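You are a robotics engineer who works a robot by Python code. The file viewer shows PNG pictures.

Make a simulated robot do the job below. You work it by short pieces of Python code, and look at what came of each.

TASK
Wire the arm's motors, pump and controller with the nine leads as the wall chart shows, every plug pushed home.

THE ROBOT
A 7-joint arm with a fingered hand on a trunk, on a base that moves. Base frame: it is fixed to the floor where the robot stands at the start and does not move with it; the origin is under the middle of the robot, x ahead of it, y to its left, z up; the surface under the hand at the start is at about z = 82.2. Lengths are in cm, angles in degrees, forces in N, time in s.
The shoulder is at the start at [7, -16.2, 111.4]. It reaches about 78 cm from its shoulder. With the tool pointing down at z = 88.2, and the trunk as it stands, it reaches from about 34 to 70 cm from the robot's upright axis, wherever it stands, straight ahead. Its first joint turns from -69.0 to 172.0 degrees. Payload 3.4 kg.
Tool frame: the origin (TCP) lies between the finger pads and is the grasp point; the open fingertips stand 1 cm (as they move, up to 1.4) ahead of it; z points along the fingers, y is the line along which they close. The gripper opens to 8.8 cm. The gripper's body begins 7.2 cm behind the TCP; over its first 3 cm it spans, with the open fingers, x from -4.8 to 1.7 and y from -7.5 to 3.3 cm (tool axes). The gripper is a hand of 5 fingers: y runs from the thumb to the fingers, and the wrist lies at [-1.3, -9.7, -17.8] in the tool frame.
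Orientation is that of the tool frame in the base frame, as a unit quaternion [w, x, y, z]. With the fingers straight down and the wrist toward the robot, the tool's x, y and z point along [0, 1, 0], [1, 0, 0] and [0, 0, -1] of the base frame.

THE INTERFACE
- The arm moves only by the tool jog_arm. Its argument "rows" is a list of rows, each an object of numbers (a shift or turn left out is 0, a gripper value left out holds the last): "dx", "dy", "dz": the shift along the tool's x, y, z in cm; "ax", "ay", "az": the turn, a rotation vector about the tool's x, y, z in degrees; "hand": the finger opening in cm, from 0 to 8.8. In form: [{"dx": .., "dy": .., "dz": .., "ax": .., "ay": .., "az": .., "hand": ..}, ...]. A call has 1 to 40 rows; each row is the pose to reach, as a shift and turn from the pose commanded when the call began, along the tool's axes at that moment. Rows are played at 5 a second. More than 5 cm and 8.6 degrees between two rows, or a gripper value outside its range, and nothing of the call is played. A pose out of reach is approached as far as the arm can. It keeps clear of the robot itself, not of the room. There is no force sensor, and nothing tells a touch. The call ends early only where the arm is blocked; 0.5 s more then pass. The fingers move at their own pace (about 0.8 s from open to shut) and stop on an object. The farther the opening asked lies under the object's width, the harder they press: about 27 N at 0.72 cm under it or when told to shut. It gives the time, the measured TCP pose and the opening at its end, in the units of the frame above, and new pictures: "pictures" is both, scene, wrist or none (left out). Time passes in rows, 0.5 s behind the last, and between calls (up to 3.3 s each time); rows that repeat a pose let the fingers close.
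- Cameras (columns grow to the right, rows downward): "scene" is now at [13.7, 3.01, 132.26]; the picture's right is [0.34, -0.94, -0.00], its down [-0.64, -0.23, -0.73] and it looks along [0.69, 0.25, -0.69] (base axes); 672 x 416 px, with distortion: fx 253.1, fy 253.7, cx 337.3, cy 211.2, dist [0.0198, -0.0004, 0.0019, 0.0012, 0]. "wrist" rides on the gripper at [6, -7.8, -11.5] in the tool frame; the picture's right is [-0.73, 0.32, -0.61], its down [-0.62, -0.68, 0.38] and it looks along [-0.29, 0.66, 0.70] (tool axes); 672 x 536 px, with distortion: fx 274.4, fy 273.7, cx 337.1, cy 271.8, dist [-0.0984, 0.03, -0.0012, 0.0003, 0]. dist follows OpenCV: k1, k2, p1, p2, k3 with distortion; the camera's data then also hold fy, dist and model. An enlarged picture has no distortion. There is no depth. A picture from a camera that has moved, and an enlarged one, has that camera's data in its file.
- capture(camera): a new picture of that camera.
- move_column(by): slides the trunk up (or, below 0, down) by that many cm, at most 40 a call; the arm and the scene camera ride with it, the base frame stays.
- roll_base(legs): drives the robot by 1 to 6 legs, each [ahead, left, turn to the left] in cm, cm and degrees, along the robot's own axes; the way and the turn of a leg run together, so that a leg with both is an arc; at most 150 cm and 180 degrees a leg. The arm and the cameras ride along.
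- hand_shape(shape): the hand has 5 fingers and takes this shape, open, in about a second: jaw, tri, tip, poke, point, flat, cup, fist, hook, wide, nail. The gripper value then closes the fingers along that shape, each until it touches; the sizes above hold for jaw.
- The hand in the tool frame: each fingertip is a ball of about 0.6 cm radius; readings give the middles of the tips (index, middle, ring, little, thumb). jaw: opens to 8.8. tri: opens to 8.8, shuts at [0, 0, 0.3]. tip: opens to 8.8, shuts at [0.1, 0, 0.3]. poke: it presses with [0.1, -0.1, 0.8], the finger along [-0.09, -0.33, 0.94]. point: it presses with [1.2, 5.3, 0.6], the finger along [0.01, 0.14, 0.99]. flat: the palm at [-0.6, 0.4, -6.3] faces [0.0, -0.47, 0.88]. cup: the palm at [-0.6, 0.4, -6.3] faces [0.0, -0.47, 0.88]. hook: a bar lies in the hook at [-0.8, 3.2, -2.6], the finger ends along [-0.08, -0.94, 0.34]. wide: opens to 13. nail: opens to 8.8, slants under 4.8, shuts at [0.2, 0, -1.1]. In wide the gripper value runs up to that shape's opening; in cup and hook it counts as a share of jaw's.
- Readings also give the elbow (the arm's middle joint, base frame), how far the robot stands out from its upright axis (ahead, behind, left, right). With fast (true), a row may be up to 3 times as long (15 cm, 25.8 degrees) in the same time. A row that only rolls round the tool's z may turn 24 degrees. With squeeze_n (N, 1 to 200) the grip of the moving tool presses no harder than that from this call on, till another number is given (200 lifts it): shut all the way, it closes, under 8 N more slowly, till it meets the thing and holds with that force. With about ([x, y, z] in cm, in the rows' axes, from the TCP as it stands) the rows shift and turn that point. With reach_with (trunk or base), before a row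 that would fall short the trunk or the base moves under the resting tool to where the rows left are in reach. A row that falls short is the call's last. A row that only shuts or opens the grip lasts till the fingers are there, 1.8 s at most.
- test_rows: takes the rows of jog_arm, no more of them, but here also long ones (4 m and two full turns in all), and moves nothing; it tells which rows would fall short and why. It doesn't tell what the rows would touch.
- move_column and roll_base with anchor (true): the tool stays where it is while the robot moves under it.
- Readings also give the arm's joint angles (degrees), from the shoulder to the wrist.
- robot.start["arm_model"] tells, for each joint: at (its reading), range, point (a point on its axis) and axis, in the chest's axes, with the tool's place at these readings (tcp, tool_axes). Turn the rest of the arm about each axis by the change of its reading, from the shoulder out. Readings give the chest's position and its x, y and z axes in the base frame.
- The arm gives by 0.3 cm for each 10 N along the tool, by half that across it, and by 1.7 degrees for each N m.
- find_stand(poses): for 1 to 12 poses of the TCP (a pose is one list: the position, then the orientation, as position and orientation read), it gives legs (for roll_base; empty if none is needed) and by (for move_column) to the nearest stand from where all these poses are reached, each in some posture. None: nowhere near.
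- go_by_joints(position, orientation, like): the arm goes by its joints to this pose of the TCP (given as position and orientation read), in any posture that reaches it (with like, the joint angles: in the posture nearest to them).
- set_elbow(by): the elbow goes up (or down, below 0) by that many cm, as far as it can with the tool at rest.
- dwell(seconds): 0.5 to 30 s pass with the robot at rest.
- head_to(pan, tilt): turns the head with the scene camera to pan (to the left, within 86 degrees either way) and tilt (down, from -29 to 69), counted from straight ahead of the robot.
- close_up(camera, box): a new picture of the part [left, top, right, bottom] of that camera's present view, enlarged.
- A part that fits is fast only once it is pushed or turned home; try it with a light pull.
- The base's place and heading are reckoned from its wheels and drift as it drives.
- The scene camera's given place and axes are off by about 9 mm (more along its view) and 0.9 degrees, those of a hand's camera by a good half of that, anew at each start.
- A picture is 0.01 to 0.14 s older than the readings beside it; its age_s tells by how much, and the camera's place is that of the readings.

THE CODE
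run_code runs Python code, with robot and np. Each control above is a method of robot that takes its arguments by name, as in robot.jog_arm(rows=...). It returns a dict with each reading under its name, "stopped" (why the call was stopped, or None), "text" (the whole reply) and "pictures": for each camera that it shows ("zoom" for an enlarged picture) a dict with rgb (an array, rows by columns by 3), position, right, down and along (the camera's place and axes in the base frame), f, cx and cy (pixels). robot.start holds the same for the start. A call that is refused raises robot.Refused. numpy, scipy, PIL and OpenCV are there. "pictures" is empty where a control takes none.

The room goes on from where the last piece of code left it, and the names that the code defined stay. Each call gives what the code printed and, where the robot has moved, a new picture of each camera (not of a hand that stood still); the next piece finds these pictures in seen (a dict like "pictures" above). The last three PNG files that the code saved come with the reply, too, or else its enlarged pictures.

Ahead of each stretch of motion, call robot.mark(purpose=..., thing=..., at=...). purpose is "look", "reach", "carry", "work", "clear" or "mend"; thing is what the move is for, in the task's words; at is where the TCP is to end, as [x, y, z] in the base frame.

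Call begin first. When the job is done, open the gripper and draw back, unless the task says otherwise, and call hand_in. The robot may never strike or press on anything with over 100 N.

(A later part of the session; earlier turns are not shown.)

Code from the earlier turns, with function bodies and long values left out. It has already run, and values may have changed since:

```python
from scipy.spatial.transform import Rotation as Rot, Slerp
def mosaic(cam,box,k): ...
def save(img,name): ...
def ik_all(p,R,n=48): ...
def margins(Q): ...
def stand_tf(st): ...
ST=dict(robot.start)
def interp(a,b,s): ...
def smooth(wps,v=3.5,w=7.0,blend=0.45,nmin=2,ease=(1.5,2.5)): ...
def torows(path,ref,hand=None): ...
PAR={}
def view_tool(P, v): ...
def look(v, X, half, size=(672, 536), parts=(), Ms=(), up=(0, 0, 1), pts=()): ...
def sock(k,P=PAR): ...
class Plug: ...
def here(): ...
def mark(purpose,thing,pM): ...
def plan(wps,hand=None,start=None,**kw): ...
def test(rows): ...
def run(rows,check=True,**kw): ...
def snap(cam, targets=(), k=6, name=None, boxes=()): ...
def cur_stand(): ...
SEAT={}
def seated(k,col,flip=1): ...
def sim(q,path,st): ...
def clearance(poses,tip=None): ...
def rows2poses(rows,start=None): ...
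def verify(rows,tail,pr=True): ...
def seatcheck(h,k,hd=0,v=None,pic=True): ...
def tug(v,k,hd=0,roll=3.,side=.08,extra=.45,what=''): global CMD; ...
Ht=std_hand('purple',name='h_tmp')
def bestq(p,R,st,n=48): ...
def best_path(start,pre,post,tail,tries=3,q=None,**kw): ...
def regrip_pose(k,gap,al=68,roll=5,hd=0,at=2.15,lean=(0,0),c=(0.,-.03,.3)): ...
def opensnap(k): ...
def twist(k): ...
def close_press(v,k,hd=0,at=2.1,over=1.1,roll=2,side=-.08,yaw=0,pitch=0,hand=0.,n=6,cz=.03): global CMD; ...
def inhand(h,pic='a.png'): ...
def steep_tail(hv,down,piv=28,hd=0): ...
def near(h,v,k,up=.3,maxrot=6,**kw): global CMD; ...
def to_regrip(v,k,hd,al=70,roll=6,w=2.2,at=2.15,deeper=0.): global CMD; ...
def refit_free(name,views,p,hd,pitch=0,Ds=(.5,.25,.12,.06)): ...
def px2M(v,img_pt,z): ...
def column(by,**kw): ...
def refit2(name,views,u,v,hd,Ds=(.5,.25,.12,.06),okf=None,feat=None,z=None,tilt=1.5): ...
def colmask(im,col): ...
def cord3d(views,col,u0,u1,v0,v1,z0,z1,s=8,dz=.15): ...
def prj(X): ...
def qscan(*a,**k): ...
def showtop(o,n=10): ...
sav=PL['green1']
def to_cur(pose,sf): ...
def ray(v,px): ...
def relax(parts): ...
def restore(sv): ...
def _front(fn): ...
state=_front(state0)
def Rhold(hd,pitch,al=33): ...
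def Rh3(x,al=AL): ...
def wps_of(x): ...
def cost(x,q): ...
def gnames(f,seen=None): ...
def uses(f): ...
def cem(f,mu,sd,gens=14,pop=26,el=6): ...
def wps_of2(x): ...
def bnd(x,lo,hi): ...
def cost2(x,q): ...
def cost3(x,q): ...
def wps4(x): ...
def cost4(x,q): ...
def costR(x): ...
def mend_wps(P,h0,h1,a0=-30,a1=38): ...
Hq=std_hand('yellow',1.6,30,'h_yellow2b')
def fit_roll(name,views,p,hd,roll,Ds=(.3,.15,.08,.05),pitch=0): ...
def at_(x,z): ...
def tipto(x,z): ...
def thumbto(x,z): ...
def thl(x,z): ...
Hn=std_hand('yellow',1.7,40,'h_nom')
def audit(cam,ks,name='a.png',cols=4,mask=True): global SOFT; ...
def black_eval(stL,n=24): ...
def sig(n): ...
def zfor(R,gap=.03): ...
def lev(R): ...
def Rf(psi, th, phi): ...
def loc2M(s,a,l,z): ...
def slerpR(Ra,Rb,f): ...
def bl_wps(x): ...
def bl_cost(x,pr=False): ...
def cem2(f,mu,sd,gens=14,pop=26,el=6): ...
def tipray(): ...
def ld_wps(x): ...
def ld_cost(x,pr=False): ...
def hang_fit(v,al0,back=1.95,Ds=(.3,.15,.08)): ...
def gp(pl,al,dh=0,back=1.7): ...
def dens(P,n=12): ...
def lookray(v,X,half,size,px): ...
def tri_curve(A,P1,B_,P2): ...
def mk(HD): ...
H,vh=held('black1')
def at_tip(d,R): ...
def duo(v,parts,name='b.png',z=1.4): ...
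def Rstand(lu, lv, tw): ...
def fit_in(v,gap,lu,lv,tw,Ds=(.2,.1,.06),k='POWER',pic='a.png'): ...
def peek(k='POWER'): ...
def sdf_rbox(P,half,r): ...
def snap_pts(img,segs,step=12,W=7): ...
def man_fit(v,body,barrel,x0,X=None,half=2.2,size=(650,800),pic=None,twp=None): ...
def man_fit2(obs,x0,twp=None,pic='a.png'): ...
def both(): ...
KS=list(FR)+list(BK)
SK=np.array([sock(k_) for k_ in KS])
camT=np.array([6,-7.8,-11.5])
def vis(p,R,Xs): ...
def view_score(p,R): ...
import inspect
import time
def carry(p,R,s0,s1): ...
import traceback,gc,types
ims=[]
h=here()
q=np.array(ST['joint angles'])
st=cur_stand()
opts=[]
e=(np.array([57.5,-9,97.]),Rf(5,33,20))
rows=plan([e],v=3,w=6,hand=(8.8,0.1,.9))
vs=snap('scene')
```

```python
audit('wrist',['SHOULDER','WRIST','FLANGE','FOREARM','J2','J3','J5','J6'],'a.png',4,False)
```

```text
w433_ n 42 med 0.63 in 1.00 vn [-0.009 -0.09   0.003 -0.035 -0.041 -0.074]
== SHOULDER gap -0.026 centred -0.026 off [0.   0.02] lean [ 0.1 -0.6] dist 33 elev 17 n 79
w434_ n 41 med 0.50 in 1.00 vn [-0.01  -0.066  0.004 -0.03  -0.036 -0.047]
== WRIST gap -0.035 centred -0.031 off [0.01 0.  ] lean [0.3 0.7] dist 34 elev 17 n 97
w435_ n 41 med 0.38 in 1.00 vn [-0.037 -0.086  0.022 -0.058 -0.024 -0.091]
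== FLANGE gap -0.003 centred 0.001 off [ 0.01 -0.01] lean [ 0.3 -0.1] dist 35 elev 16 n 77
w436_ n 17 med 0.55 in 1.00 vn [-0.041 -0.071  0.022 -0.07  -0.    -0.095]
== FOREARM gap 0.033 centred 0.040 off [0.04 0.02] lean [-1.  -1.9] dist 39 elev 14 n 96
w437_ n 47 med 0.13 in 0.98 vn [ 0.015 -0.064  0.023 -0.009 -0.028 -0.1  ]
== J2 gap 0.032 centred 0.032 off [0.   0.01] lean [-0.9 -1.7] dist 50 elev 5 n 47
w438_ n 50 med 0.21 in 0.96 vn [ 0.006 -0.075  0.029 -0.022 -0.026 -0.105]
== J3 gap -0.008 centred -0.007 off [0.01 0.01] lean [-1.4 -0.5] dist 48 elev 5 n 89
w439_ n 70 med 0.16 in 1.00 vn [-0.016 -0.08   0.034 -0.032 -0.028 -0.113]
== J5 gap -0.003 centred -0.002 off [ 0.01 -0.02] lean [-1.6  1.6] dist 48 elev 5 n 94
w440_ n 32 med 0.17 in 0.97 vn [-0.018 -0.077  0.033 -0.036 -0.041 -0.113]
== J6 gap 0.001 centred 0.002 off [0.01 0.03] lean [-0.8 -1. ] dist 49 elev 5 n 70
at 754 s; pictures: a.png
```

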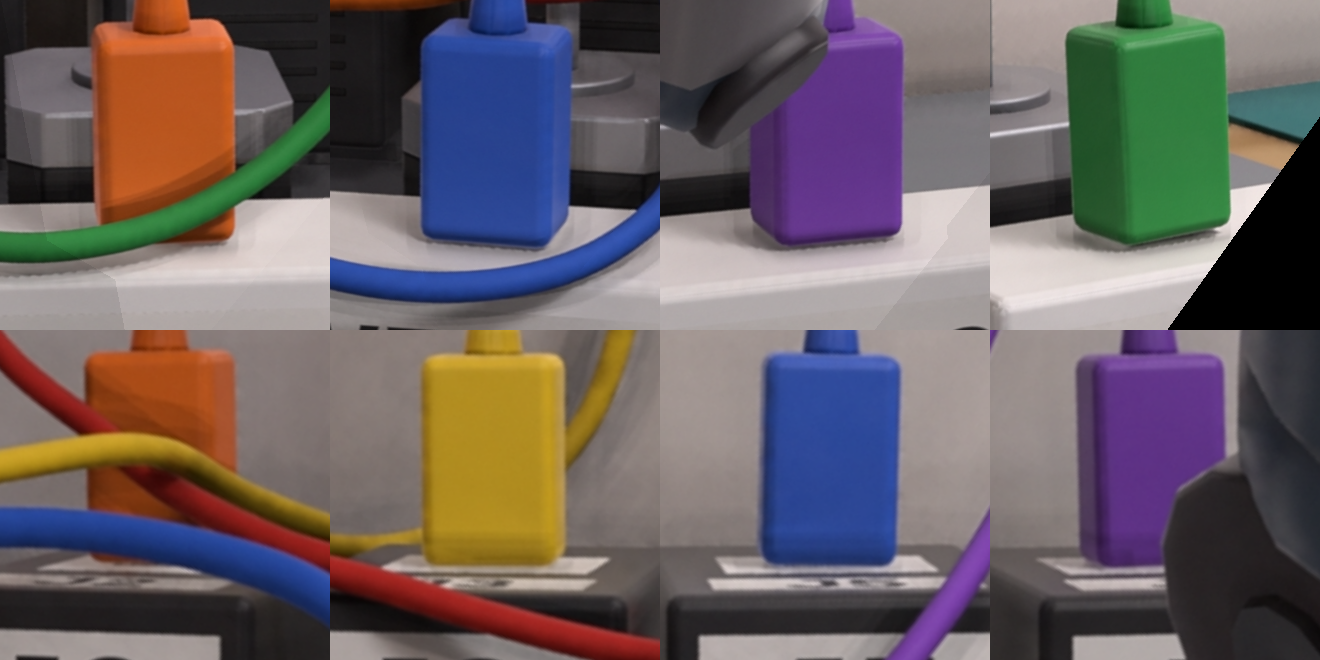

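```python
L=[o for o in gc.get_objects() if isinstance(o,dict) and 'gap' in o and 'tcp' in o and 'name' in o]
print(len(L))
for v_ in sorted(L,key=lambda v:int(''.join(c for c in v['name'] if c.isdigit()))):
    try:
        p_=view_tool(PAR,v_)[0]
        kk=KS[np.linalg.norm(SK[:,:2]-p_[:2],axis=1).argmin()]
        print(v_['name'],kk,np.round(v_['gap'],3),np.round(v_.get('lean',0),1),np.round(v_.get('fing',0),2),p_.round(2))
    except Exception as e: print(v_['name'],repr(e)[:60])
```

```text
79
w32_ WRIST -0.01 0 0 [73.8  -0.55 86.93]
w33_ WRIST -0.0 0 0 [73.88 -0.54 87.28]
w43_ J5 0.969 0 0 [ 89.51 -11.75  93.93]
w44_ J5 0.006 0 0 [ 89.38 -11.59  92.63]
w45_ J5 -0.004 0 0 [ 89.52 -11.64  93.  ]
w63_ FLANGE 0.486 0 0 [ 73.76 -18.51  87.2 ]
w64_ FLANGE 0.496 0 0 [ 73.96 -18.38  88.42]
w65_ FLANGE 0.386 0 0 [ 73.67 -18.66  87.01]
w66_ FLANGE 0.378 0 0 [ 73.66 -18.79  86.88]
w67_ FLANGE 0.405 0 0 [ 74.17 -18.68  88.22]
w68_ FLANGE 0.41 0 0 [ 73.95 -18.72  88.35]
w69_ FLANGE 0.421 0 0 [ 73.92 -19.01  88.36]
w70_ FLANGE -0.058 0 0 [ 73.86 -19.12  87.61]
w71_ FLANGE -0.026 0 0 [ 73.96 -19.06  87.87]
w91_ J6 0.903 [-2.1  2.1] [-1.63 -0.05  0.06] [ 89.71 -17.71  94.11]
w92_ J6 0.425 [-9.6 -4.9] [-1.36 -0.05  0.08] [ 89.57 -17.8   92.97]
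w93_ J6 0.495 [-2.9 -4.8] [-1.99  0.11 -0.18] [ 89.98 -17.67  94.  ]
w94_ J6 0.487 [-0.8 -0.7] [-2.14 -0.03  0.05] [ 89.67 -17.85  94.  ]
w95_ J6 -0.053 [0.2 0. ] [-1.87 -0.05  0.09] [ 89.51 -18.12  93.14]
w96_ J6 -0.019 [ 0.3 -1. ] [-2.05  0.01  0.09] [ 89.57 -17.99  93.4 ]
w106_ GATE 0.663 [-3.6  0.8] [-1.5  -0.    0.11] [73.99 28.37 88.06]
w107_ GATE 0.538 [-0.2  0.8] [-0.41 -0.05  0.14] [73.82 28.38 86.86]
w108_ GATE 0.534 [-1.  -0.1] [-2.23  0.07  0.06] [73.84 28.26 88.72]
w109_ GATE 0.036 [-0.5 -3. ] [-1.88 -0.07  0.11] [73.54 28.34 87.56]
w110_ GATE 0.046 [-0.6 -2.1] [-2.12 -0.02  0.13] [73.57 28.37 87.76]
w118_ PUMP 0.962 [-1.8 -0.2] [-1.58 -0.    0.13] [89.64 24.6  93.97]
w119_ PUMP 0.649 [ 1.5 -0.8] [-1.56 -0.09  0.23] [89.46 24.59 93.55]
w120_ PUMP 0.705 [-2.9  0.4] [-2.2  -0.06  0.09] [89.73 24.37 94.47]
w121_ PUMP -0.017 [-0.2  0.2] [-1.89  0.04  0.23] [89.37 24.21 93.31]
w122_ PUMP 0.029 [-1.4  0.3] [-2.11 -0.05  0.16] [89.52 24.23 93.56]
w136_ SHOULDER 0.626 [-1.9  0.4] [-1.72 -0.02  0.01] [73.8  -9.7  88.04]
w137_ SHOULDER 0.579 [-3.5 -2.8] [-2.04  0.09  0.11] [74.   -9.64 88.54]
w138_ SHOULDER -0.05 [-0.1  0. ] [-1.85 -0.    0.07] [73.77 -9.89 87.59]
w139_ SHOULDER -0.043 [-0.2 -0.5] [-2.01 -0.01  0.06] [73.82 -9.82 87.82]
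w145_ STOP 0.677 [-0.9 -2.1] [-1.52 -0.06  0.07] [89.64 20.56 93.68]
w146_ STOP 0.661 [-3.5  0.6] [-1.99 -0.12  0.22] [89.71 20.42 94.15]
w147_ STOP -0.007 [-0.3  1.4] [-1.98 -0.11  0.07] [89.56 20.27 93.37]
w148_ STOP 0.036 [-2.4  0.4] [-2.17 -0.07  0.07] [89.81 20.36 93.63]
w157_ VACUUM 0.939 [ 1.4 -0.5] [-1.5  -0.04  0.09] [73.6  38.51 88.26]
w158_ VACUUM 0.585 [ 0.7 -1.4] [-1.44 -0.04  0.09] [73.63 38.54 87.84]
w159_ VACUUM 0.613 [-3.6  0.7] [-2.1  -0.13  0.09] [73.92 38.38 88.7 ]
w160_ VACUUM -0.009 [-0.8  0.1] [-1.92  0.03  0.18] [73.7  38.17 87.78]
w161_ VACUUM 0.042 [-2.4 -0.4] [-2.09 -0.05  0.18] [73.84 38.25 88.03]
w171_ J2 0.607 [-1.3 -2. ] [-1.58 -0.07  0.07] [89.59  6.36 93.6 ]
w172_ J2 0.613 [-5.2 -3.3] [-1.97  0.1   0.22] [89.72  6.4  94.1 ]
w173_ J2 -0.046 [0.1 0.3] [-1.91  0.02  0.1 ] [89.59  6.07 93.29]
w174_ J2 0.031 [-1.7 -1.1] [-2.08 -0.07  0.02] [89.76  6.2  93.6 ]
w181_ FOREARM 0.622 [-0.2 -2.6] [-1.67 -0.01  0.08] [ 73.68 -27.46  88.01]
w182_ FOREARM 0.582 [-5.5 -3.9] [-1.92  0.2   0.27] [ 73.93 -27.62  88.47]
w183_ FOREARM -0.011 [-4.  -0.4] [-1.76  0.05  0.19] [ 73.77 -27.9   87.6 ]
w184_ FOREARM 0.026 [-3.3 -1.7] [-1.92 -0.    0.37] [ 73.78 -27.77  87.86]
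w191_ J4 0.776 [ 0.5 -1.7] [-1.69 -0.17  0.11] [89.5  -5.55 93.72]
w192_ J4 0.585 [ 1.7 -3.7] [-1.71 -0.15  0.09] [89.41 -5.54 93.48]
w193_ J4 0.609 [-2.9  1.7] [-2.11 -0.28  0.23] [89.64 -5.55 94.24]
w194_ J4 -0.021 [0.1 0.7] [-1.88 -0.02  0.03] [89.55 -5.93 93.25]
w195_ J4 0.003 [-0.2  0.1] [-2.05 -0.06  0.1 ] [89.66 -5.86 93.49]
w223_ ELBOW 0.628 [-0.7 -3.1] [-1.67 -0.08  0.11] [73.7  17.57 88.15]
w224_ ELBOW 0.598 [-4.5  3.5] [-2.03 -0.32  0.26] [73.91 17.44 88.59]
w225_ ELBOW -0.038 [-0.7  0.1] [-1.91 -0.08  0.06] [73.76 17.33 87.72]
w226_ ELBOW -0.013 [-1.3  0.1] [-2.04 -0.03  0.08] [73.88 17.37 87.95]
w234_ J3 0.631 [ 0.9 -2.1] [-1.74  0.01  0.14] [89.42  0.4  93.65]
w235_ J3 0.731 [-10.3  -1.7] [-1.85 -0.15  0.63] [89.62  0.49 94.15]
w236_ J3 0.034 [-4.5  2.2] [-1.7  -0.04  0.43] [89.46  0.18 93.18]
w237_ J3 0.058 [-5.7  1.3] [-1.84 -0.01  0.47] [89.6   0.25 93.42]
w238_ J3 0.151 [-1.8  1.7] [-6.28 -0.13  3.71] [86.18  0.28 97.99]
w240_ J3 0.111 [-2.2  1.5] [-2.23  0.07  0.08] [89.74  0.17 93.78]
w241_ J3 -0.044 [-0.1  0.3] [-1.92  0.03 -0.02] [89.64  0.23 93.3 ]
w242_ J3 -0.024 [-0.3 -0. ] [-2.07 -0.03 -0.06] [89.75  0.28 93.57]
w244_ J3 0.047 [0.5 0.1] [-7.96  0.33  3.92] [85.69 -0.14 99.48]
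w308_ OUT 0.546 [-2.5 -0.7] [-1.79  0.04  0.35] [89.45 35.36 93.6 ]
w309_ OUT 0.423 [ 0.7 -2.8] [-1.67  0.03  0.35] [89.31 35.45 93.37]
w310_ OUT 0.202 [ 1.1 -0.1] [-1.4   0.    0.21] [89.3  35.28 92.85]
w311_ OUT 0.117 [-2.1  0.5] [-2.29  0.13  0.18] [89.62 35.3  93.83]
w312_ OUT -0.088 [-1.5 -0.4] [-1.77  0.05  0.2 ] [89.44 35.31 93.15]
w313_ OUT -0.05 [-1.3  0.8] [-1.91 -0.02  0.15] [89.56 35.34 93.36]
w328_ POWER 0.699 [-1.5  2.6] [-1.44  0.    0.4 ] [89.19 28.2  93.44]
w329_ POWER -0.019 [-0.3 -1.8] [-1.8  -0.17  0.51] [89.13 28.43 93.1 ]
w343_ POWER 0.482 [-1.9 -1.4] [-2.45  0.26 -0.11] [89.96 28.19 94.4 ]
w368_ POWER -0.125 [-10.7   0.7] [-1.63 -0.63  0.12] [89.61 28.39 93.18]
at 754 s; pictures: none, as the robot has not moved
```

```python
import dis
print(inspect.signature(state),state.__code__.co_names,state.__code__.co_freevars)
fn=[c.cell_contents for c in (state.__closure__ or [])];print(fn)
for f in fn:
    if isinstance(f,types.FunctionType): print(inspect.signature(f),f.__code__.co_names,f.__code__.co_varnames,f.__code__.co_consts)
print(type(H),H.__dict__.keys(),getattr(H,'col',None))
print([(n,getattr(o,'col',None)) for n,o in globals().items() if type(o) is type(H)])
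k='FOREARM';g=regrip_pose(k,.035,66,6,0,2.1,(-1,-2.1));h=here();q=np.array(ST['joint angles']);st=cur_stand()
for hd in (0,-5,-10):
  g=regrip_pose(k,.035,66,6,hd,2.1,(-1,-2.1))
  wps=[(g[0]+[-2,.5,11],g[1]),(g[0]+[0,0,5],g[1]),g,(g[0]-[0,0,1.3],g[1])]
  Q,E,er=sim(q,[interp(a,b,f) for a,b in zip([h]+wps[:-1],wps) for f in np.linspace(.1,1,10)],st);print(hd,g[0].round(2),margins(Q).min().round(),Q[9::10].round().tolist(),E[-1].round(),np.max(er))
print(bestq(*g,st))
```

```text
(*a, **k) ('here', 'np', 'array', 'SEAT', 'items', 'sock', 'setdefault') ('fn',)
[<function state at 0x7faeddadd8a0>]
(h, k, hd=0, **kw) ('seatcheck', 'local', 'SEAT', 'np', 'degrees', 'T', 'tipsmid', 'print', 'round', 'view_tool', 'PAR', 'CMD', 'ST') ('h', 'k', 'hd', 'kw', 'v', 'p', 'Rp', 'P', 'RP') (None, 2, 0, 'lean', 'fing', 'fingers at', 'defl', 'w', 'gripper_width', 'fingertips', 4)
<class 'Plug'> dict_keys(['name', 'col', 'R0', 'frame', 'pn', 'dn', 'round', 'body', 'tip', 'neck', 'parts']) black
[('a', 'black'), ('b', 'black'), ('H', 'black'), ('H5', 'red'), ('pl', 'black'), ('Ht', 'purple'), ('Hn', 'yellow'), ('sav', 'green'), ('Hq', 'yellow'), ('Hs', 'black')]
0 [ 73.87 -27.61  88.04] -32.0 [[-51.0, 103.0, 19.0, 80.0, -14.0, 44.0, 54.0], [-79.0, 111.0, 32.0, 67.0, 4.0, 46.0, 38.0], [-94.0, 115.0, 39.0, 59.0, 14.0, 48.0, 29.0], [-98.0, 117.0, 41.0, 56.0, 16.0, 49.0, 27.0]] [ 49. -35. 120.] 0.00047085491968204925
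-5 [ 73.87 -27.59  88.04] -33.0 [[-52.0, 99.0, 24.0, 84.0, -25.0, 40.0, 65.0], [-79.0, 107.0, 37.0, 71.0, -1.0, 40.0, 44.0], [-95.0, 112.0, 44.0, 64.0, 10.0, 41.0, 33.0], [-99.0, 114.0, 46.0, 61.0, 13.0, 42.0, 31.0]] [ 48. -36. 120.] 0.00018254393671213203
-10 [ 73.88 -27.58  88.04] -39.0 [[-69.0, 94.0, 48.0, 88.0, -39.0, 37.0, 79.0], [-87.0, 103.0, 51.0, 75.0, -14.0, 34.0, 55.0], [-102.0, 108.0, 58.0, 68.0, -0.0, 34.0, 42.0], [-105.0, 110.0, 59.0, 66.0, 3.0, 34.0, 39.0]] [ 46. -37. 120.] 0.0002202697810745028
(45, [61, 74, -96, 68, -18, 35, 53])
at 754 s; pictures: none, as the robot has not moved
```

```python
f=seatcheck
while f.__closure__: 
    nf=[c.cell_contents for c in f.__closure__ if isinstance(c.cell_contents,types.FunctionType)]
    if not nf: break
    f=nf[0]
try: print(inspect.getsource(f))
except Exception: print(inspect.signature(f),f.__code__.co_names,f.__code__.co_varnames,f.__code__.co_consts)
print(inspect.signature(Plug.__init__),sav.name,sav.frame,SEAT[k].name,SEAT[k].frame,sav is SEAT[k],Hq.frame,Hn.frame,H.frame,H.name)
g=regrip_pose(k,.035,66,6,0,2.1,(-1,-2.1))
wps=[(g[0]+[-2,.5,11],g[1]),(g[0]+[0,0,5],g[1]),g,(g[0]-[0,0,1.3],g[1])]
rows=plan(wps,v=3.5,w=7);print(len(rows),test(rows))
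for s1 in [st,(20,-3,17),(20,-8,17),(22,-8,25),(22,-12,31),(20,-10,10),(20,-6,5)]:
  for zc in (124.3,):
    s1=tuple(s1[:3])+(zc,);c0=carry(*h,st,s1)
    Q,E,er=sim(q,[interp(a,b,f_) for a,b in zip([c0]+wps[:-1],wps) for f_ in np.linspace(.1,1,10)],s1);print(np.round(s1),c0[0].round(),margins(Q).min().round(),Q[9::10].round().tolist(),E[-1].round())
```

```text
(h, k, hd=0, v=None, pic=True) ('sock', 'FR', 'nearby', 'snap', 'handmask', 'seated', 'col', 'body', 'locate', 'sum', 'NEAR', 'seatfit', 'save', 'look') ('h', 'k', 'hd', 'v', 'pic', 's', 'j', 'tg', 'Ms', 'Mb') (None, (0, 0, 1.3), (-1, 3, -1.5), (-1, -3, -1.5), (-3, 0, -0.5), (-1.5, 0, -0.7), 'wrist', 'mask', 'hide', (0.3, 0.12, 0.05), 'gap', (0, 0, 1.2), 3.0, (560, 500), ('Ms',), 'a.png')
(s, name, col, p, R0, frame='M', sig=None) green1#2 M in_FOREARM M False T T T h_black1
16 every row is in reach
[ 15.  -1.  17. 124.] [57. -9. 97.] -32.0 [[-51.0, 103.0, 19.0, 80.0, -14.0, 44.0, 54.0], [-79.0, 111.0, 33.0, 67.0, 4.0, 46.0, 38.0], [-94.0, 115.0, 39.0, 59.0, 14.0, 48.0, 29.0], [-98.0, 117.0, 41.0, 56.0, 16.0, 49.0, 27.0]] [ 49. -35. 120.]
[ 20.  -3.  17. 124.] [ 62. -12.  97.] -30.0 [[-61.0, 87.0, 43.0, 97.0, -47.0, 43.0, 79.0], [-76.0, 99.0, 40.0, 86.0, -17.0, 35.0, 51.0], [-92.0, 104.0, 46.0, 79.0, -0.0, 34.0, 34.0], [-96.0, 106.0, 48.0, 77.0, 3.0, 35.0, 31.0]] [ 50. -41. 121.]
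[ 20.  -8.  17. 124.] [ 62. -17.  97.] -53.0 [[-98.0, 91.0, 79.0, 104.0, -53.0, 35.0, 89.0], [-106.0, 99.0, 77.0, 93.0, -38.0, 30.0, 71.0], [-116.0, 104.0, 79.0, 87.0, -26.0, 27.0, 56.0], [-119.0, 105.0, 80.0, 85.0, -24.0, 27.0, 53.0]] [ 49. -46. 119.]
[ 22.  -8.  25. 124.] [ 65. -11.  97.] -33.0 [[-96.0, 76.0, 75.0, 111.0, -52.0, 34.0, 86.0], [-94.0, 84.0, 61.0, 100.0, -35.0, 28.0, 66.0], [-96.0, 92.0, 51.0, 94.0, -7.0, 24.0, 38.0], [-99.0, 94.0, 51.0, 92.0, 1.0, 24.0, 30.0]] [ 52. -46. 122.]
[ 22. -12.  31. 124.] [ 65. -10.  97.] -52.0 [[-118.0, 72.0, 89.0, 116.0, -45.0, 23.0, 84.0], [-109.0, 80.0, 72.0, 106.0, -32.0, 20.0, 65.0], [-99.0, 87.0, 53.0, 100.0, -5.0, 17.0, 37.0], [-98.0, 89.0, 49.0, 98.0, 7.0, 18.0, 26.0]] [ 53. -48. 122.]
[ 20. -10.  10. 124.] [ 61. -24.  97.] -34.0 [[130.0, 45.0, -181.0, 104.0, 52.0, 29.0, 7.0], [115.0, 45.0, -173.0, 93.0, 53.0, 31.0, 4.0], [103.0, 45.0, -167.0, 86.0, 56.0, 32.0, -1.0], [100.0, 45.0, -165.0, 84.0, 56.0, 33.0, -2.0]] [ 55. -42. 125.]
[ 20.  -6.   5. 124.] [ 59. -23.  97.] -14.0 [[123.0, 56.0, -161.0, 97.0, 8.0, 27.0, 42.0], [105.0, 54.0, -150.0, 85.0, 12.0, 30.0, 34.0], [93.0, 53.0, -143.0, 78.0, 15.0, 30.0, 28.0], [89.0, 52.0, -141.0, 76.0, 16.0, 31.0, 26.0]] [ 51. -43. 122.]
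at 757 s; pictures: scene, wrist
```

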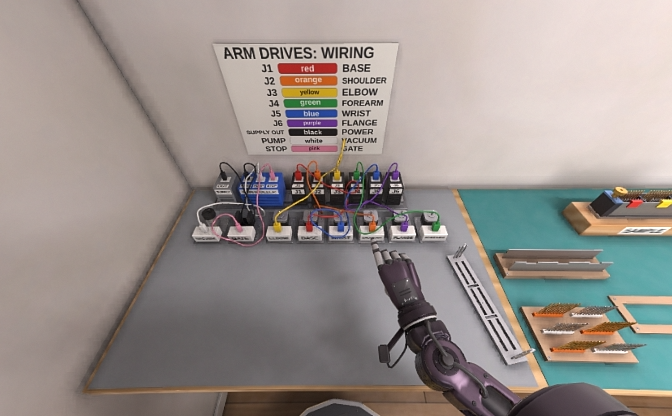

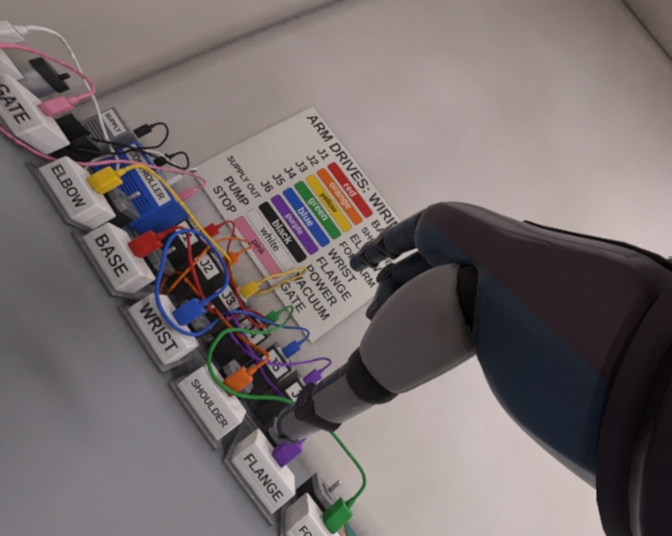

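```python
Rs,o=stand_tf(st);Q,E=ik_all(Rs.T@(g[0]-o),Rs.T@g[1],96);Ew=E@Rs.T+o;m=margins(Q)
for i in np.argsort(Q[:,0]):
    if m[i]>-5 and Q[i,5]>0: print(Q[i].round(),Ew[i].round(),round(m[i]))
post=[(g[0]+[0,0,9],g[1]),g];tail=[(g[0]-[0,0,1.3],g[1])]
t0=time.time();b=best_path(h,[],post,tail,tries=3,nins=1);print(time.time()-t0)
```

```text
[ 19.  50.   1.  59. -87.  75.  69.] [ 42. -34. 106.] 6
[ 19.  51.  -2.  59. -84.  73.  68.] [ 42. -34. 107.] 8
[ 19.  48.   4.  59. -90.  77.  69.] [ 42. -33. 106.] 4
[ 19.  53.  -6.  59. -80.  71.  68.] [ 42. -35. 108.] 10
[ 19.  46.   7.  59. -93.  79.  69.] [ 42. -33. 105.] 2
[ 20.  55. -10.  59. -77.  69.  68.] [ 42. -35. 108.] 12
[ 20.  45.  10.  59. -97.  81.  68.] [ 42. -32. 105.] 0
[ 20.  56. -13.  59. -74.  67.  67.] [ 42. -36. 109.] 14
[  20.   43.   13.   59. -100.   83.   68.] [ 43. -32. 105.] -2
[  21.   41.   16.   59. -103.   85.   68.] [ 43. -31. 104.] -4
[ 21.  58. -18.  59. -70.  65.  67.] [ 42. -36. 109.] 16
[ 22.  60. -22.  59. -67.  63.  66.] [ 42. -36. 110.] 18
[ 24.  61. -26.  59. -63.  62.  65.] [ 43. -37. 111.] 19
[ 25.  63. -31.  59. -59.  60.  64.] [ 43. -37. 111.] 21
[ 27.  64. -36.  59. -56.  58.  62.] [ 43. -37. 112.] 23
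[ 30.  65. -42.  59. -52.  57.  61.] [ 43. -37. 113.] 24
[ 33.  67. -48.  59. -48.  55.  60.] [ 43. -37. 113.] 26
[ 36.  68. -55.  59. -43.  54.  58.] [ 44. -38. 114.] 27
[ 40.  69. -61.  59. -39.  52.  56.] [ 44. -38. 115.] 29
[ 44.  69. -69.  59. -35.  51.  54.] [ 44. -38. 115.] 30
[ 49.  70. -76.  59. -30.  50.  52.] [ 45. -38. 116.] 31
[ 54.  70. -84.  59. -26.  49.  50.] [ 45. -38. 117.] 32
[ 59.  70. -92.  59. -21.  49.  47.] [ 45. -37. 117.] 32
[  64.   70. -100.   59.  -16.   48.   45.] [ 46. -37. 118.] 33
[  68.   70. -108.   59.  -11.   47.   42.] [ 46. -37. 119.] 34
[  73.   69. -116.   59.   -6.   47.   39.] [ 47. -37. 119.] 31
[  77.   68. -123.   59.   -1.   47.   37.] [ 47. -37. 120.] 24
[  80.   67. -129.   59.    4.   47.   34.] [ 48. -36. 120.] 18
[  84.   66. -136.   59.    9.   47.   31.] [ 48. -36. 121.] 11
[ 85.  29. 139.  59. 102.  84.   4.] [ 56. -22. 120.] -3
[  86.   65. -141.   59.   14.   48.   29.] [ 48. -36. 121.] 6
[ 87.  30. 142.  59.  98.  82.   4.] [ 56. -23. 121.] -1
[ 88.  32. 145.  59.  95.  80.   4.] [ 56. -23. 121.] 1
[  88.   63. -147.   59.   19.   48.   26.] [ 49. -35. 122.] 0
[ 89.  33. 148.  59.  92.  78.   4.] [ 56. -24. 121.] -1
[ 90.  34. 150.  59.  89.  76.   4.] [ 56. -24. 122.] -3
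[  90.   62. -152.   59.   24.   49.   24.] [ 49. -35. 122.] -5
23.7 15 0.1 [ 22.  60. -22.  59. -67.  64.  66.] [[63.0, -17.0, 98.0], [70.0, -20.0, 96.0], [74.0, -28.0, 97.0], [74.0, -28.0, 88.0]]
22.9 14 0.0 [ 22.  60. -21.  59. -67.  64.  66.] [[64.0, -17.0, 96.0], [72.0, -25.0, 94.0], [74.0, -28.0, 97.0], [74.0, -28.0, 88.0]]
22.1 15 0.1 [ 27.  64. -36.  59. -56.  59.  63.] [[68.0, -15.0, 95.0], [73.0, -19.0, 97.0], [74.0, -28.0, 97.0], [74.0, -28.0, 88.0]]
54.628345012664795
at 757 s; pictures: none, as the robot has not moved
```

```python
vs=snap('scene',[np.array([74,-23,90.]),np.array([74,-14,90.])],k=5);vw=snap('wrist',[np.array([74,-27,90.]),np.array([74,-20,90.])],k=3)
pts=[np.array([74,v_,z_]) for v_ in(-27.7,-24,-20,-16) for z_ in (90,92,94)]
save(np.hstack([np.array(look(vv_,np.array([74,-22,90.]),9,(640,600),pts=pts)) for vv_ in (vs,vw)]),'a.png')
for p_,R_ in b[4]: print(p_.round(1),R_[:,2].round(2),R_[:,0].round(2))
def tryp(wps):
    rows=plan(wps,v=3.5,w=7);ps=rows2poses(rows);fine=[]
    for a_,b_ in zip([h]+ps[:-1],ps): fine+=[interp(a_,b_,.5),b_]
    Q,E,er=sim(q,fine+tail,st);return margins(Q).min().round(),len(rows),Q[-2].round(),Q[:,1].max().round(),np.abs(np.diff(Q,axis=0)).max().round(),clearance(ps[:-4]).min().round(1)
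for p1,f1,p2,f2 in [((66,-17,97.5),.2,(72.5,-25,96.5),.7),((67,-18,97),.15,(73,-26,96),.6),((67,-17,98),.3,(73,-26,97),.8),((68,-19,97),.1,(73.5,-27,96),.6)]:
    wps=[(np.array(p1,float),slerpR(h[1],g[1],f1)),(np.array(p2,float),slerpR(h[1],g[1],f2)),(g[0]+[0,0,6],g[1]),g];print(tryp(wps))
```

```text
[ 68.3 -14.6  94.8] [ 0.58  0.24 -0.78] [-0.56  0.81 -0.17]
[ 73.3 -18.9  97.4] [ 0.48  0.23 -0.85] [-0.83  0.42 -0.36]
[ 73.9 -27.6  97. ] [ 0.41  0.1  -0.91] [-0.91  0.04 -0.4 ]
[ 73.9 -27.6  88. ] [ 0.41  0.1  -0.91] [-0.91  0.04 -0.4 ]
(np.float64(10.0), 15, array([ 21.,  59., -19.,  59., -69.,  65.,  66.]), np.float64(69.0), np.float64(6.0), np.float64(1.2))
(np.float64(10.0), 16, array([ 21.,  57., -16.,  59., -72.,  66.,  67.]), np.float64(65.0), np.float64(7.0), np.float64(0.8))
(np.float64(10.0), 14, array([ 22.,  60., -22.,  59., -67.,  64.,  66.]), np.float64(73.0), np.float64(7.0), np.float64(2.0))
(np.float64(10.0), 16, array([ 20.,  56., -13.,  59., -74.,  67.,  67.]), np.float64(63.0), np.float64(8.0), np.float64(0.9))
at 760 s; pictures: a.png
```

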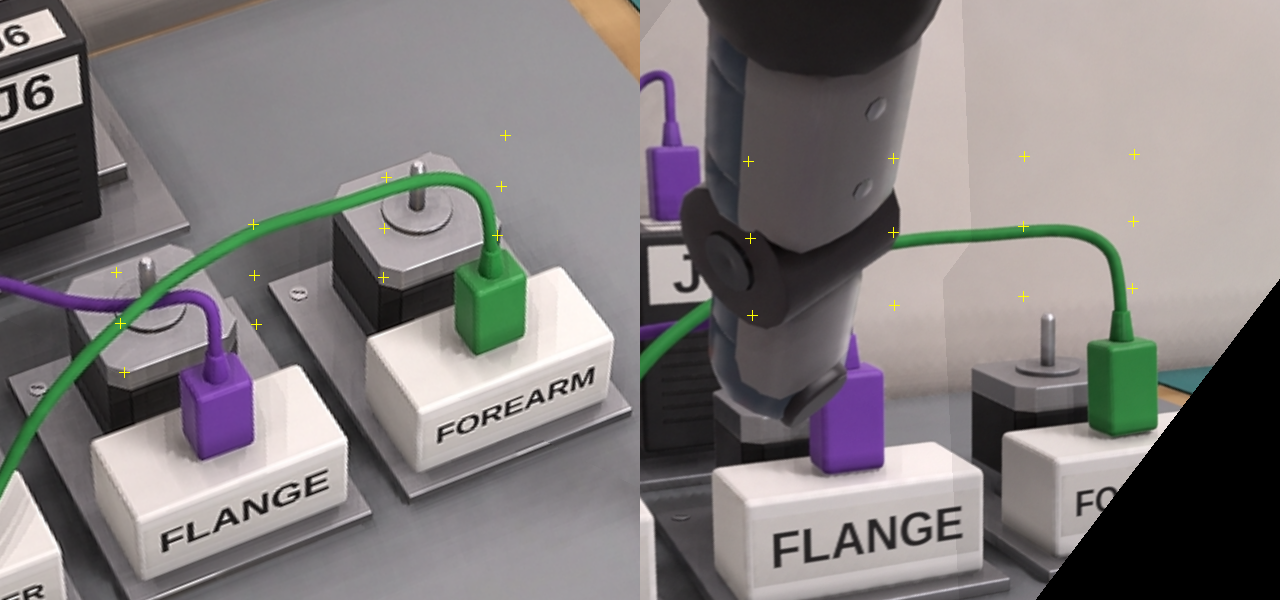

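```python
for v_ in L:
    if v_['name'] in('w182_','w183_','w184_','w240_','w241_'):
        p_,R_=view_tool(PAR,v_);print(v_['name'],p_.round(2),R_[:,2].round(2),R_[:,0].round(2),(p_+R_@camT).round(1),np.round(v_['tips'],2)[[0,4]].tolist())
print((g[0]+g[1]@camT).round(1))
for p1,f1,p2,f2 in [((64,-16,97.5),.25,(68.5,-25,96.5),.8),((65,-17,97),.2,(69,-25,96),.75),((65,-17,97),.15,(70,-25,96),.6),((66,-17,97),.15,(70.5,-25,96),.6)]:
    wps=[(np.array(p1,float),slerpR(h[1],g[1],f1)),(np.array(p2,float),slerpR(h[1],g[1],f2)),(g[0]+[-2.3,-.1,4.2],g[1]),g];print(tryp(wps))
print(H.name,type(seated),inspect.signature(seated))
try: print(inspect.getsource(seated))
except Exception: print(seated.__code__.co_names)
print(Hq.name,Hn.name,Ht.name,[n for n in PAR if 'green' in n][:20])
```

```text
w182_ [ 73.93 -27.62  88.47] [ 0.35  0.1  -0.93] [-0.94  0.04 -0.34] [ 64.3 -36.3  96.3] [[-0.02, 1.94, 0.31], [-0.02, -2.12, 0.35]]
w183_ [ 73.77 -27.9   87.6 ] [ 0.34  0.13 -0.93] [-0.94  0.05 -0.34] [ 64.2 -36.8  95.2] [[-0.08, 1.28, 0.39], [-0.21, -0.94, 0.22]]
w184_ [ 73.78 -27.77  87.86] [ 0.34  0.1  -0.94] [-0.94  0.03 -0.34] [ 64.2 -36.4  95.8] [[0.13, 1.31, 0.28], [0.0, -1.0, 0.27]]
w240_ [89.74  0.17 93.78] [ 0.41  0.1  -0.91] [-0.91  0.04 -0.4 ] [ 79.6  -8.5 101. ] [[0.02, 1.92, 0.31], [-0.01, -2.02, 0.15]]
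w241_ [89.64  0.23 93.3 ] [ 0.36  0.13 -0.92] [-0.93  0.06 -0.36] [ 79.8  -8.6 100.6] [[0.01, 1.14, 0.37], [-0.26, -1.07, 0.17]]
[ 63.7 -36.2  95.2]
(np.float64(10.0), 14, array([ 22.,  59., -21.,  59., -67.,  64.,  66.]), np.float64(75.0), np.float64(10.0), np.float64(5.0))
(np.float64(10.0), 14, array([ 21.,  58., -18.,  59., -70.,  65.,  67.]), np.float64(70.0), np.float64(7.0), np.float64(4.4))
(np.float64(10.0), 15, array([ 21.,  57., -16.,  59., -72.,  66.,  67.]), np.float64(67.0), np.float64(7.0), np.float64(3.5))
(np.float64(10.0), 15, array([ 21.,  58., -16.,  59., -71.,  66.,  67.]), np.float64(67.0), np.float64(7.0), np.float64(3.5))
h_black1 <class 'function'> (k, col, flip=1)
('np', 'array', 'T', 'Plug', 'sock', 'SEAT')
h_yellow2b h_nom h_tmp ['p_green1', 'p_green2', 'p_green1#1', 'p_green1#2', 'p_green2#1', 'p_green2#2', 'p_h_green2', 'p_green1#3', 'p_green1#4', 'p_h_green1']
at 760 s; pictures: none, as the robot has not moved
```

```python
g=regrip_pose(k,.035,66,6,0,2.1,(-1,-2.1));g=(g[0]+[0,.0,0],g[1])
wps=[(np.array((65,-17,97.)),slerpR(h[1],g[1],.2)),(np.array((69,-25,96.)),slerpR(h[1],g[1],.75)),(g[0]+[-2.3,-.1,4.2],g[1]),g]
rows=plan(wps,v=3.2,w=7,hand=(2.9,0,.5));print([r.get('hand') for r in rows]);print(np.round([p_ for p_,_ in rows2poses(rows)][-6:],1))
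if verify(rows,tail):
    mark('reach','green plug in FOREARM',g[0]);run(rows);CMD=g
    v=state(SEAT[k],k,0,v=opensnap(k))
```

```text
[7.44, 6.74, 6.04, 5.35, 4.65, 3.95, 3.25, 2.9, 2.9, 2.9, 2.9, 2.9, 2.9, 2.9, 2.9]
[[ 69.3 -25.2  95.4]
 [ 70.2 -26.3  94.2]
 [ 71.3 -27.3  92.6]
 [ 72.7 -27.7  90.2]
 [ 73.6 -27.6  88.6]
 [ 73.9 -27.6  88. ]]
   [-34.  39. -10. 134. -71. -31.  77.]
   [-36.  56.   5. 124. -63. -16.  89.]
   [-34.  61.  18. 110. -63.  16.  91.]
   [-20.  69.  10.  93. -57.  40.  81.]
   [ 16.  63. -16.  67. -68.  63.  71.]
end [ 21.  58. -18.  59. -70.  65.  67.] margin 10.0 max step 7.0
every row is in reach
t 766.0 M [ 73.661 -27.507  88.05 ] w 2.88 q [20.7, 59.0, -18.9, 60.4, -69.1, 64.0, 67.5] chest z 124.2 tips [0.05, 2.02, 0.26] [0.06, -2.12, 0.32]
w443_ n 96 med 0.27 in 0.96 vn [-0.051  0.069  0.024 -0.008 -0.009 -0.019]
FOREARM: gap 0.042 off [0.046 0.047] lean [-1.2 -1.6] points 65
fingers at [-2.13 -0.15  0.32] defl [-0.17  0.18  0.05] w 2.88 [0.05, 2.02, 0.26] [0.06, -2.12, 0.32]
at 766 s; pictures: scene, wrist, a.png
```

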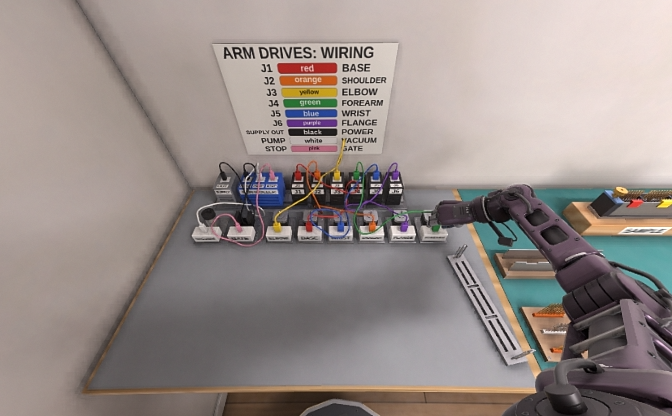

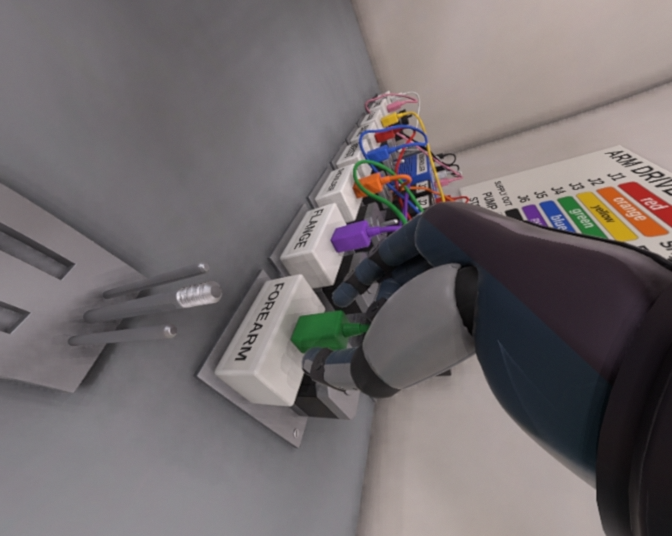

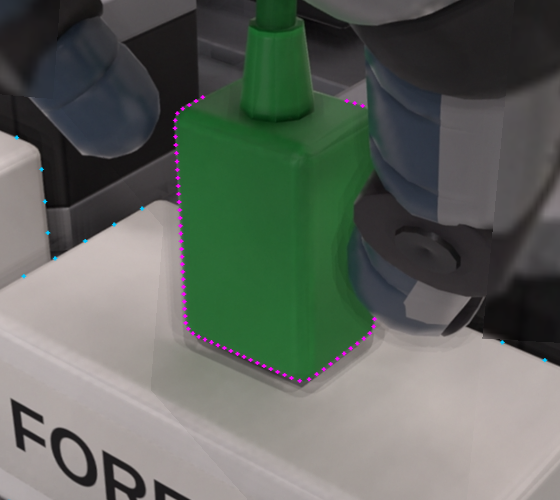

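```python
close_press(v,k,0,at=2.15,over=1.25,side=-.1,cz=-.03,pitch=3,n=5)
v=state(SEAT[k],k,0)
```

```text
t 768.5 M [ 73.924 -27.936  87.73 ] w 0.94 q [26.6, 56.5, -20.8, 51.5, -69.2, 69.6, 65.1] chest z 124.32 tips [-0.01, 1.28, 0.44] [-0.19, -0.97, 0.17]
w444_ n 104 med 0.27 in 0.93 vn [-0.012  0.082  0.049 -0.031 -0.006 -0.037]
FOREARM: gap -0.045 off [0.068 0.054] lean [-1.   0.1] points 54
fingers at [-1.97 -0.04 -0.03] defl [-0.14 -0.12  0.96] w 0.94 [-0.01, 1.28, 0.44] [-0.19, -0.97, 0.17]
at 769 s; pictures: scene, wrist, a.png
```

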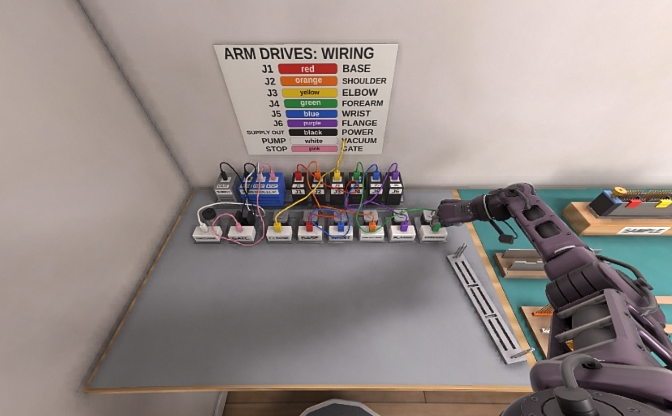

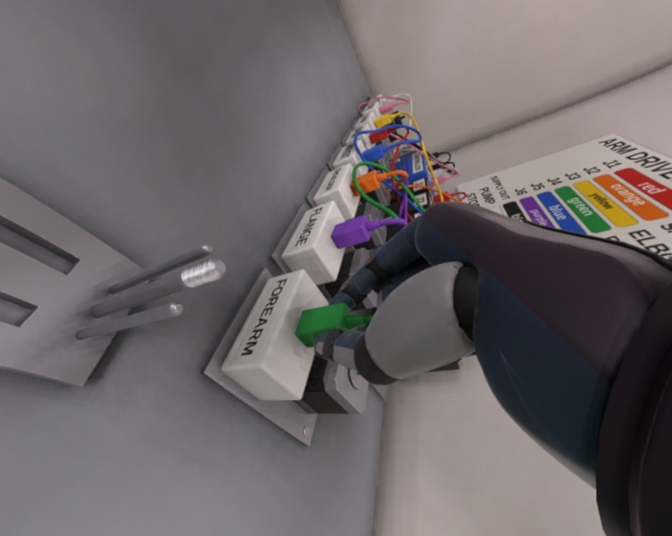

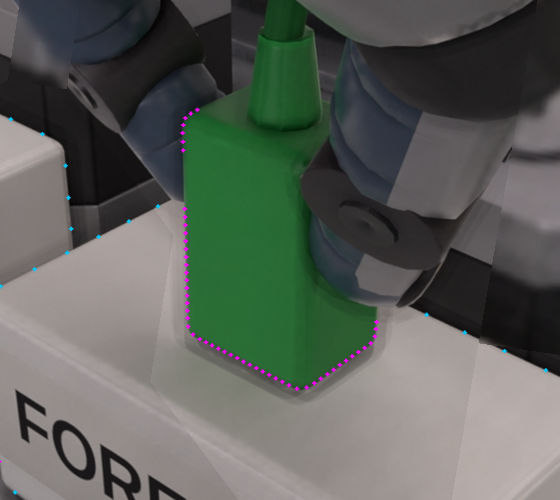

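```python
tug(v,k,0,what='green')
v=state(SEAT[k],k,0)
```

```text
t 769.5 M [ 74.146 -27.797  88.12 ] w 0.9 q [25.7, 58.5, -22.3, 57.1, -71.5, 67.3, 69.9] chest z 124.19 tips [0.13, 1.34, 0.38] [-0.06, -1.06, 0.2]
w445_ n 104 med 0.25 in 0.95 vn [-0.05  -0.001 -0.097 -0.026 -0.011 -0.052]
FOREARM: gap 0.005 off [0.061 0.053] lean [-2.6 -1.1] points 55
fingers at [-2.16 -0.07  0.01] defl [ 0.01 -0.11 -0.36] w 0.9 [0.13, 1.34, 0.38] [-0.06, -1.06, 0.2]
at 769 s; pictures: scene, wrist, a.png
```

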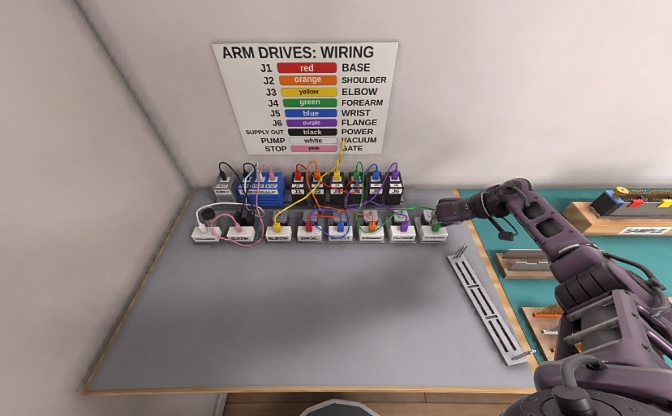

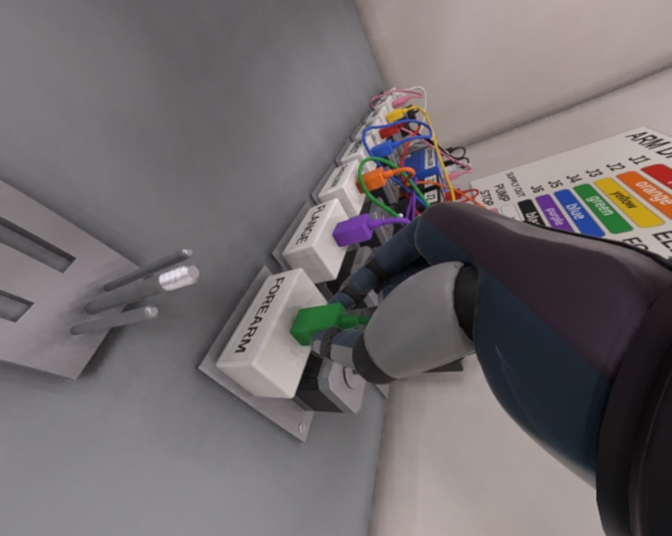

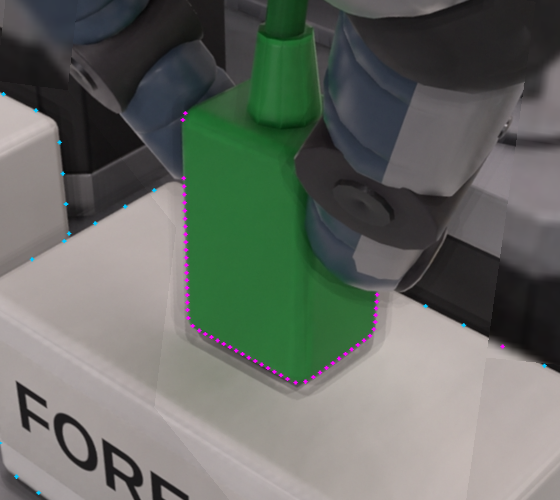

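```python
t,R=CMD;t1=t-[0,0,.3]
wps=[(t1+[-1.6,0,3],R),(t1+[-5.5,0,7],R),(t1+[-14,6,12],slerpR(R,Rf(5,33,20),.3))]
mv=smooth([(t1,R)]+wps,v=2.8,w=7);ps=[(t1,R),(t1,R)]+mv
hs=[None,2.9]+[None if p_[2]<t1[2]+6 else float(min(8.8,2.9+(p_[2]-t1[2]-6)*1.3)) for p_,_ in mv];print(hs)
rows=torows(ps,CMD,hs)
Q,E,er=sim(ST['joint angles'],ps,cur_stand());tt=test(rows);print(margins(Q).min().round(),Q[-1].round(),E[-1].round(),tt,clearance(ps[4:]).round(1))
if 'every row' in tt and margins(Q).min()>3:
    mark('clear','green plug in FOREARM: let go and draw back',ps[-1][0]);run(rows)
    audit('wrist',['FOREARM','FLANGE','SHOULDER','WRIST'],'a.png',4,False)
    audit('scene',['FOREARM','FLANGE','SHOULDER','WRIST'],'b.png',4,False)
```

```text
[None, 2.9, None, None, None, 3.468072802897835, 5.311461114422171, 6.757611215160338, 8.189920569361911, 8.8, 8.8, 8.8]
8.0 [-58.  62.  45. 123. -73.  32. 106.] [ 26. -44. 116.] every row is in reach [ 3.   4.8  6.1 11.9 12.4 12.8 14.4 14.5]
t 773.8 M [ 60.226 -21.598 100.18 ] w 8.32 q [-49.7, 59.0, 41.9, 122.7, -77.5, 37.7, 108.4] chest z 124.26 tips [0.1, 4.86, 0.15] [0.02, -4.93, 0.1]
w446_ n 48 med 0.22 in 0.94 vn [ 0.003 -0.033 -0.04   0.004  0.035 -0.034]
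== FOREARM gap 0.029 centred 0.079 off [0.07 0.02] lean [-1.4 -0.6] dist 33 elev 36 n 97
w447_ n 43 med 0.12 in 1.00 vn [-0.001 -0.02  -0.039 -0.013  0.032 -0.021]
== FLANGE gap 0.023 centred 0.041 off [0.03 0.01] lean [0.7 0.7] dist 34 elev 34 n 94
w448_ n 38 med 0.17 in 1.00 vn [-0.008 -0.019 -0.032 -0.026  0.032 -0.014]
== SHOULDER gap 0.088 centred 0.107 off [0.02 0.03] lean [3.2 1.7] dist 38 elev 31 n 77
w449_ n 32 med 0.24 in 0.97 vn [ 0.001 -0.015 -0.032 -0.037  0.029 -0.016]
== WRIST gap -0.005 centred 0.003 off [0.02 0.01] lean [0.5 0.8] dist 43 elev 27 n 94
s450_ n 29 med 0.20 in 0.86 vn [-0.002  0.002 -0.004  0.028  0.02  -0.021]
== FOREARM gap 0.330 centred 0.345 off [0.05 0.05] lean [ 4.9 -4.4] dist 79 elev 48 n 57
s451_ n 44 med 0.07 in 1.00 vn [-0.006  0.004  0.     0.016  0.019  0.003]
== FLANGE gap 0.042 centred 0.051 off [ 0.01 -0.  ] lean [ 0.2 -0.2] dist 77 elev 50 n 89
s452_ n 41 med 0.06 in 1.00 vn [-0.008  0.005  0.001  0.022  0.025  0.003]
== SHOULDER gap 0.032 centred 0.040 off [0.01 0.01] lean [ 0.2 -1.4] dist 75 elev 52 n 88
s453_ n 43 med 0.09 in 0.98 vn [-0.008  0.007  0.003  0.018  0.021  0.019]
== WRIST gap 0.019 centred 0.025 off [0.01 0.01] lean [0.4 0.6] dist 74 elev 52 n 91
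at 774 s; pictures: scene, wrist, a.png, b.png
```

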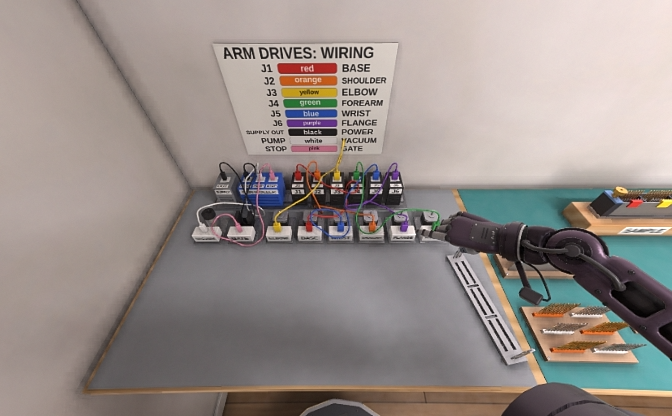

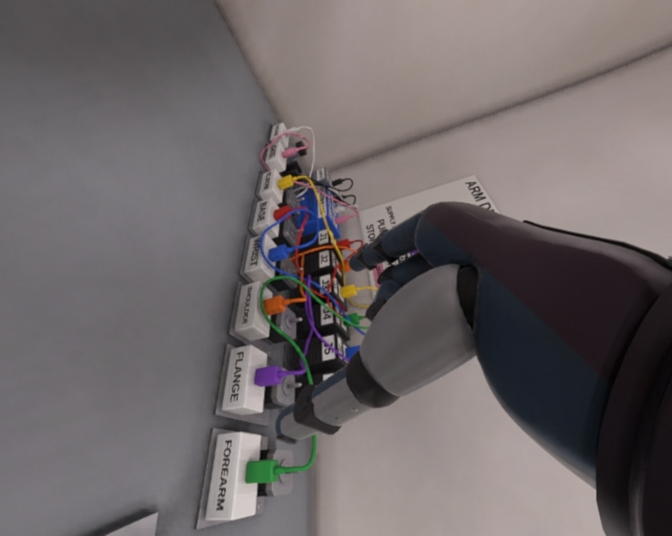

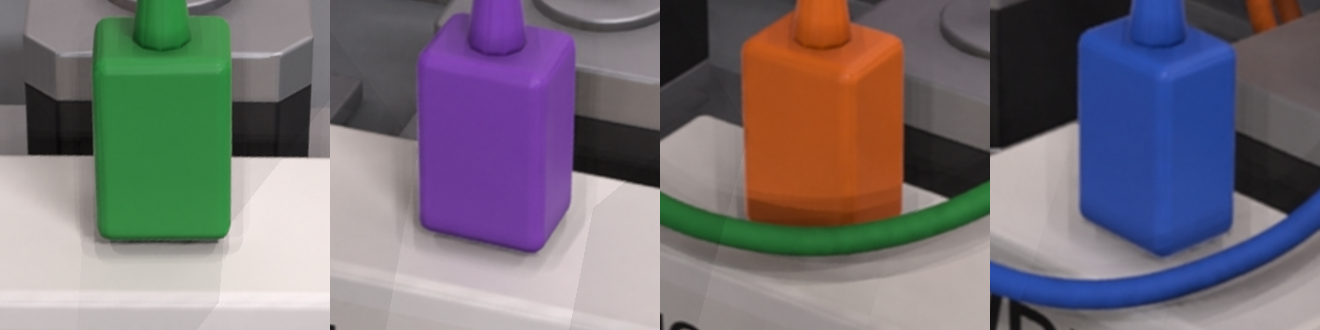

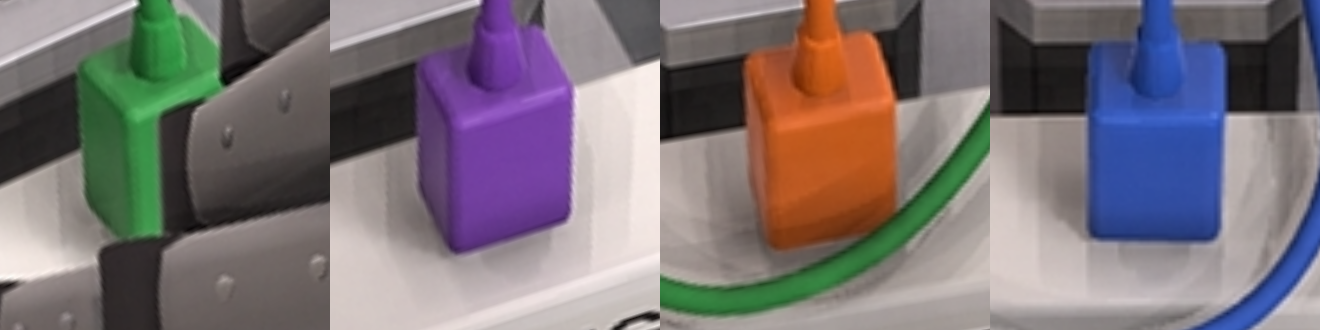

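Request:
hand_in()

```text
Handed in.
```

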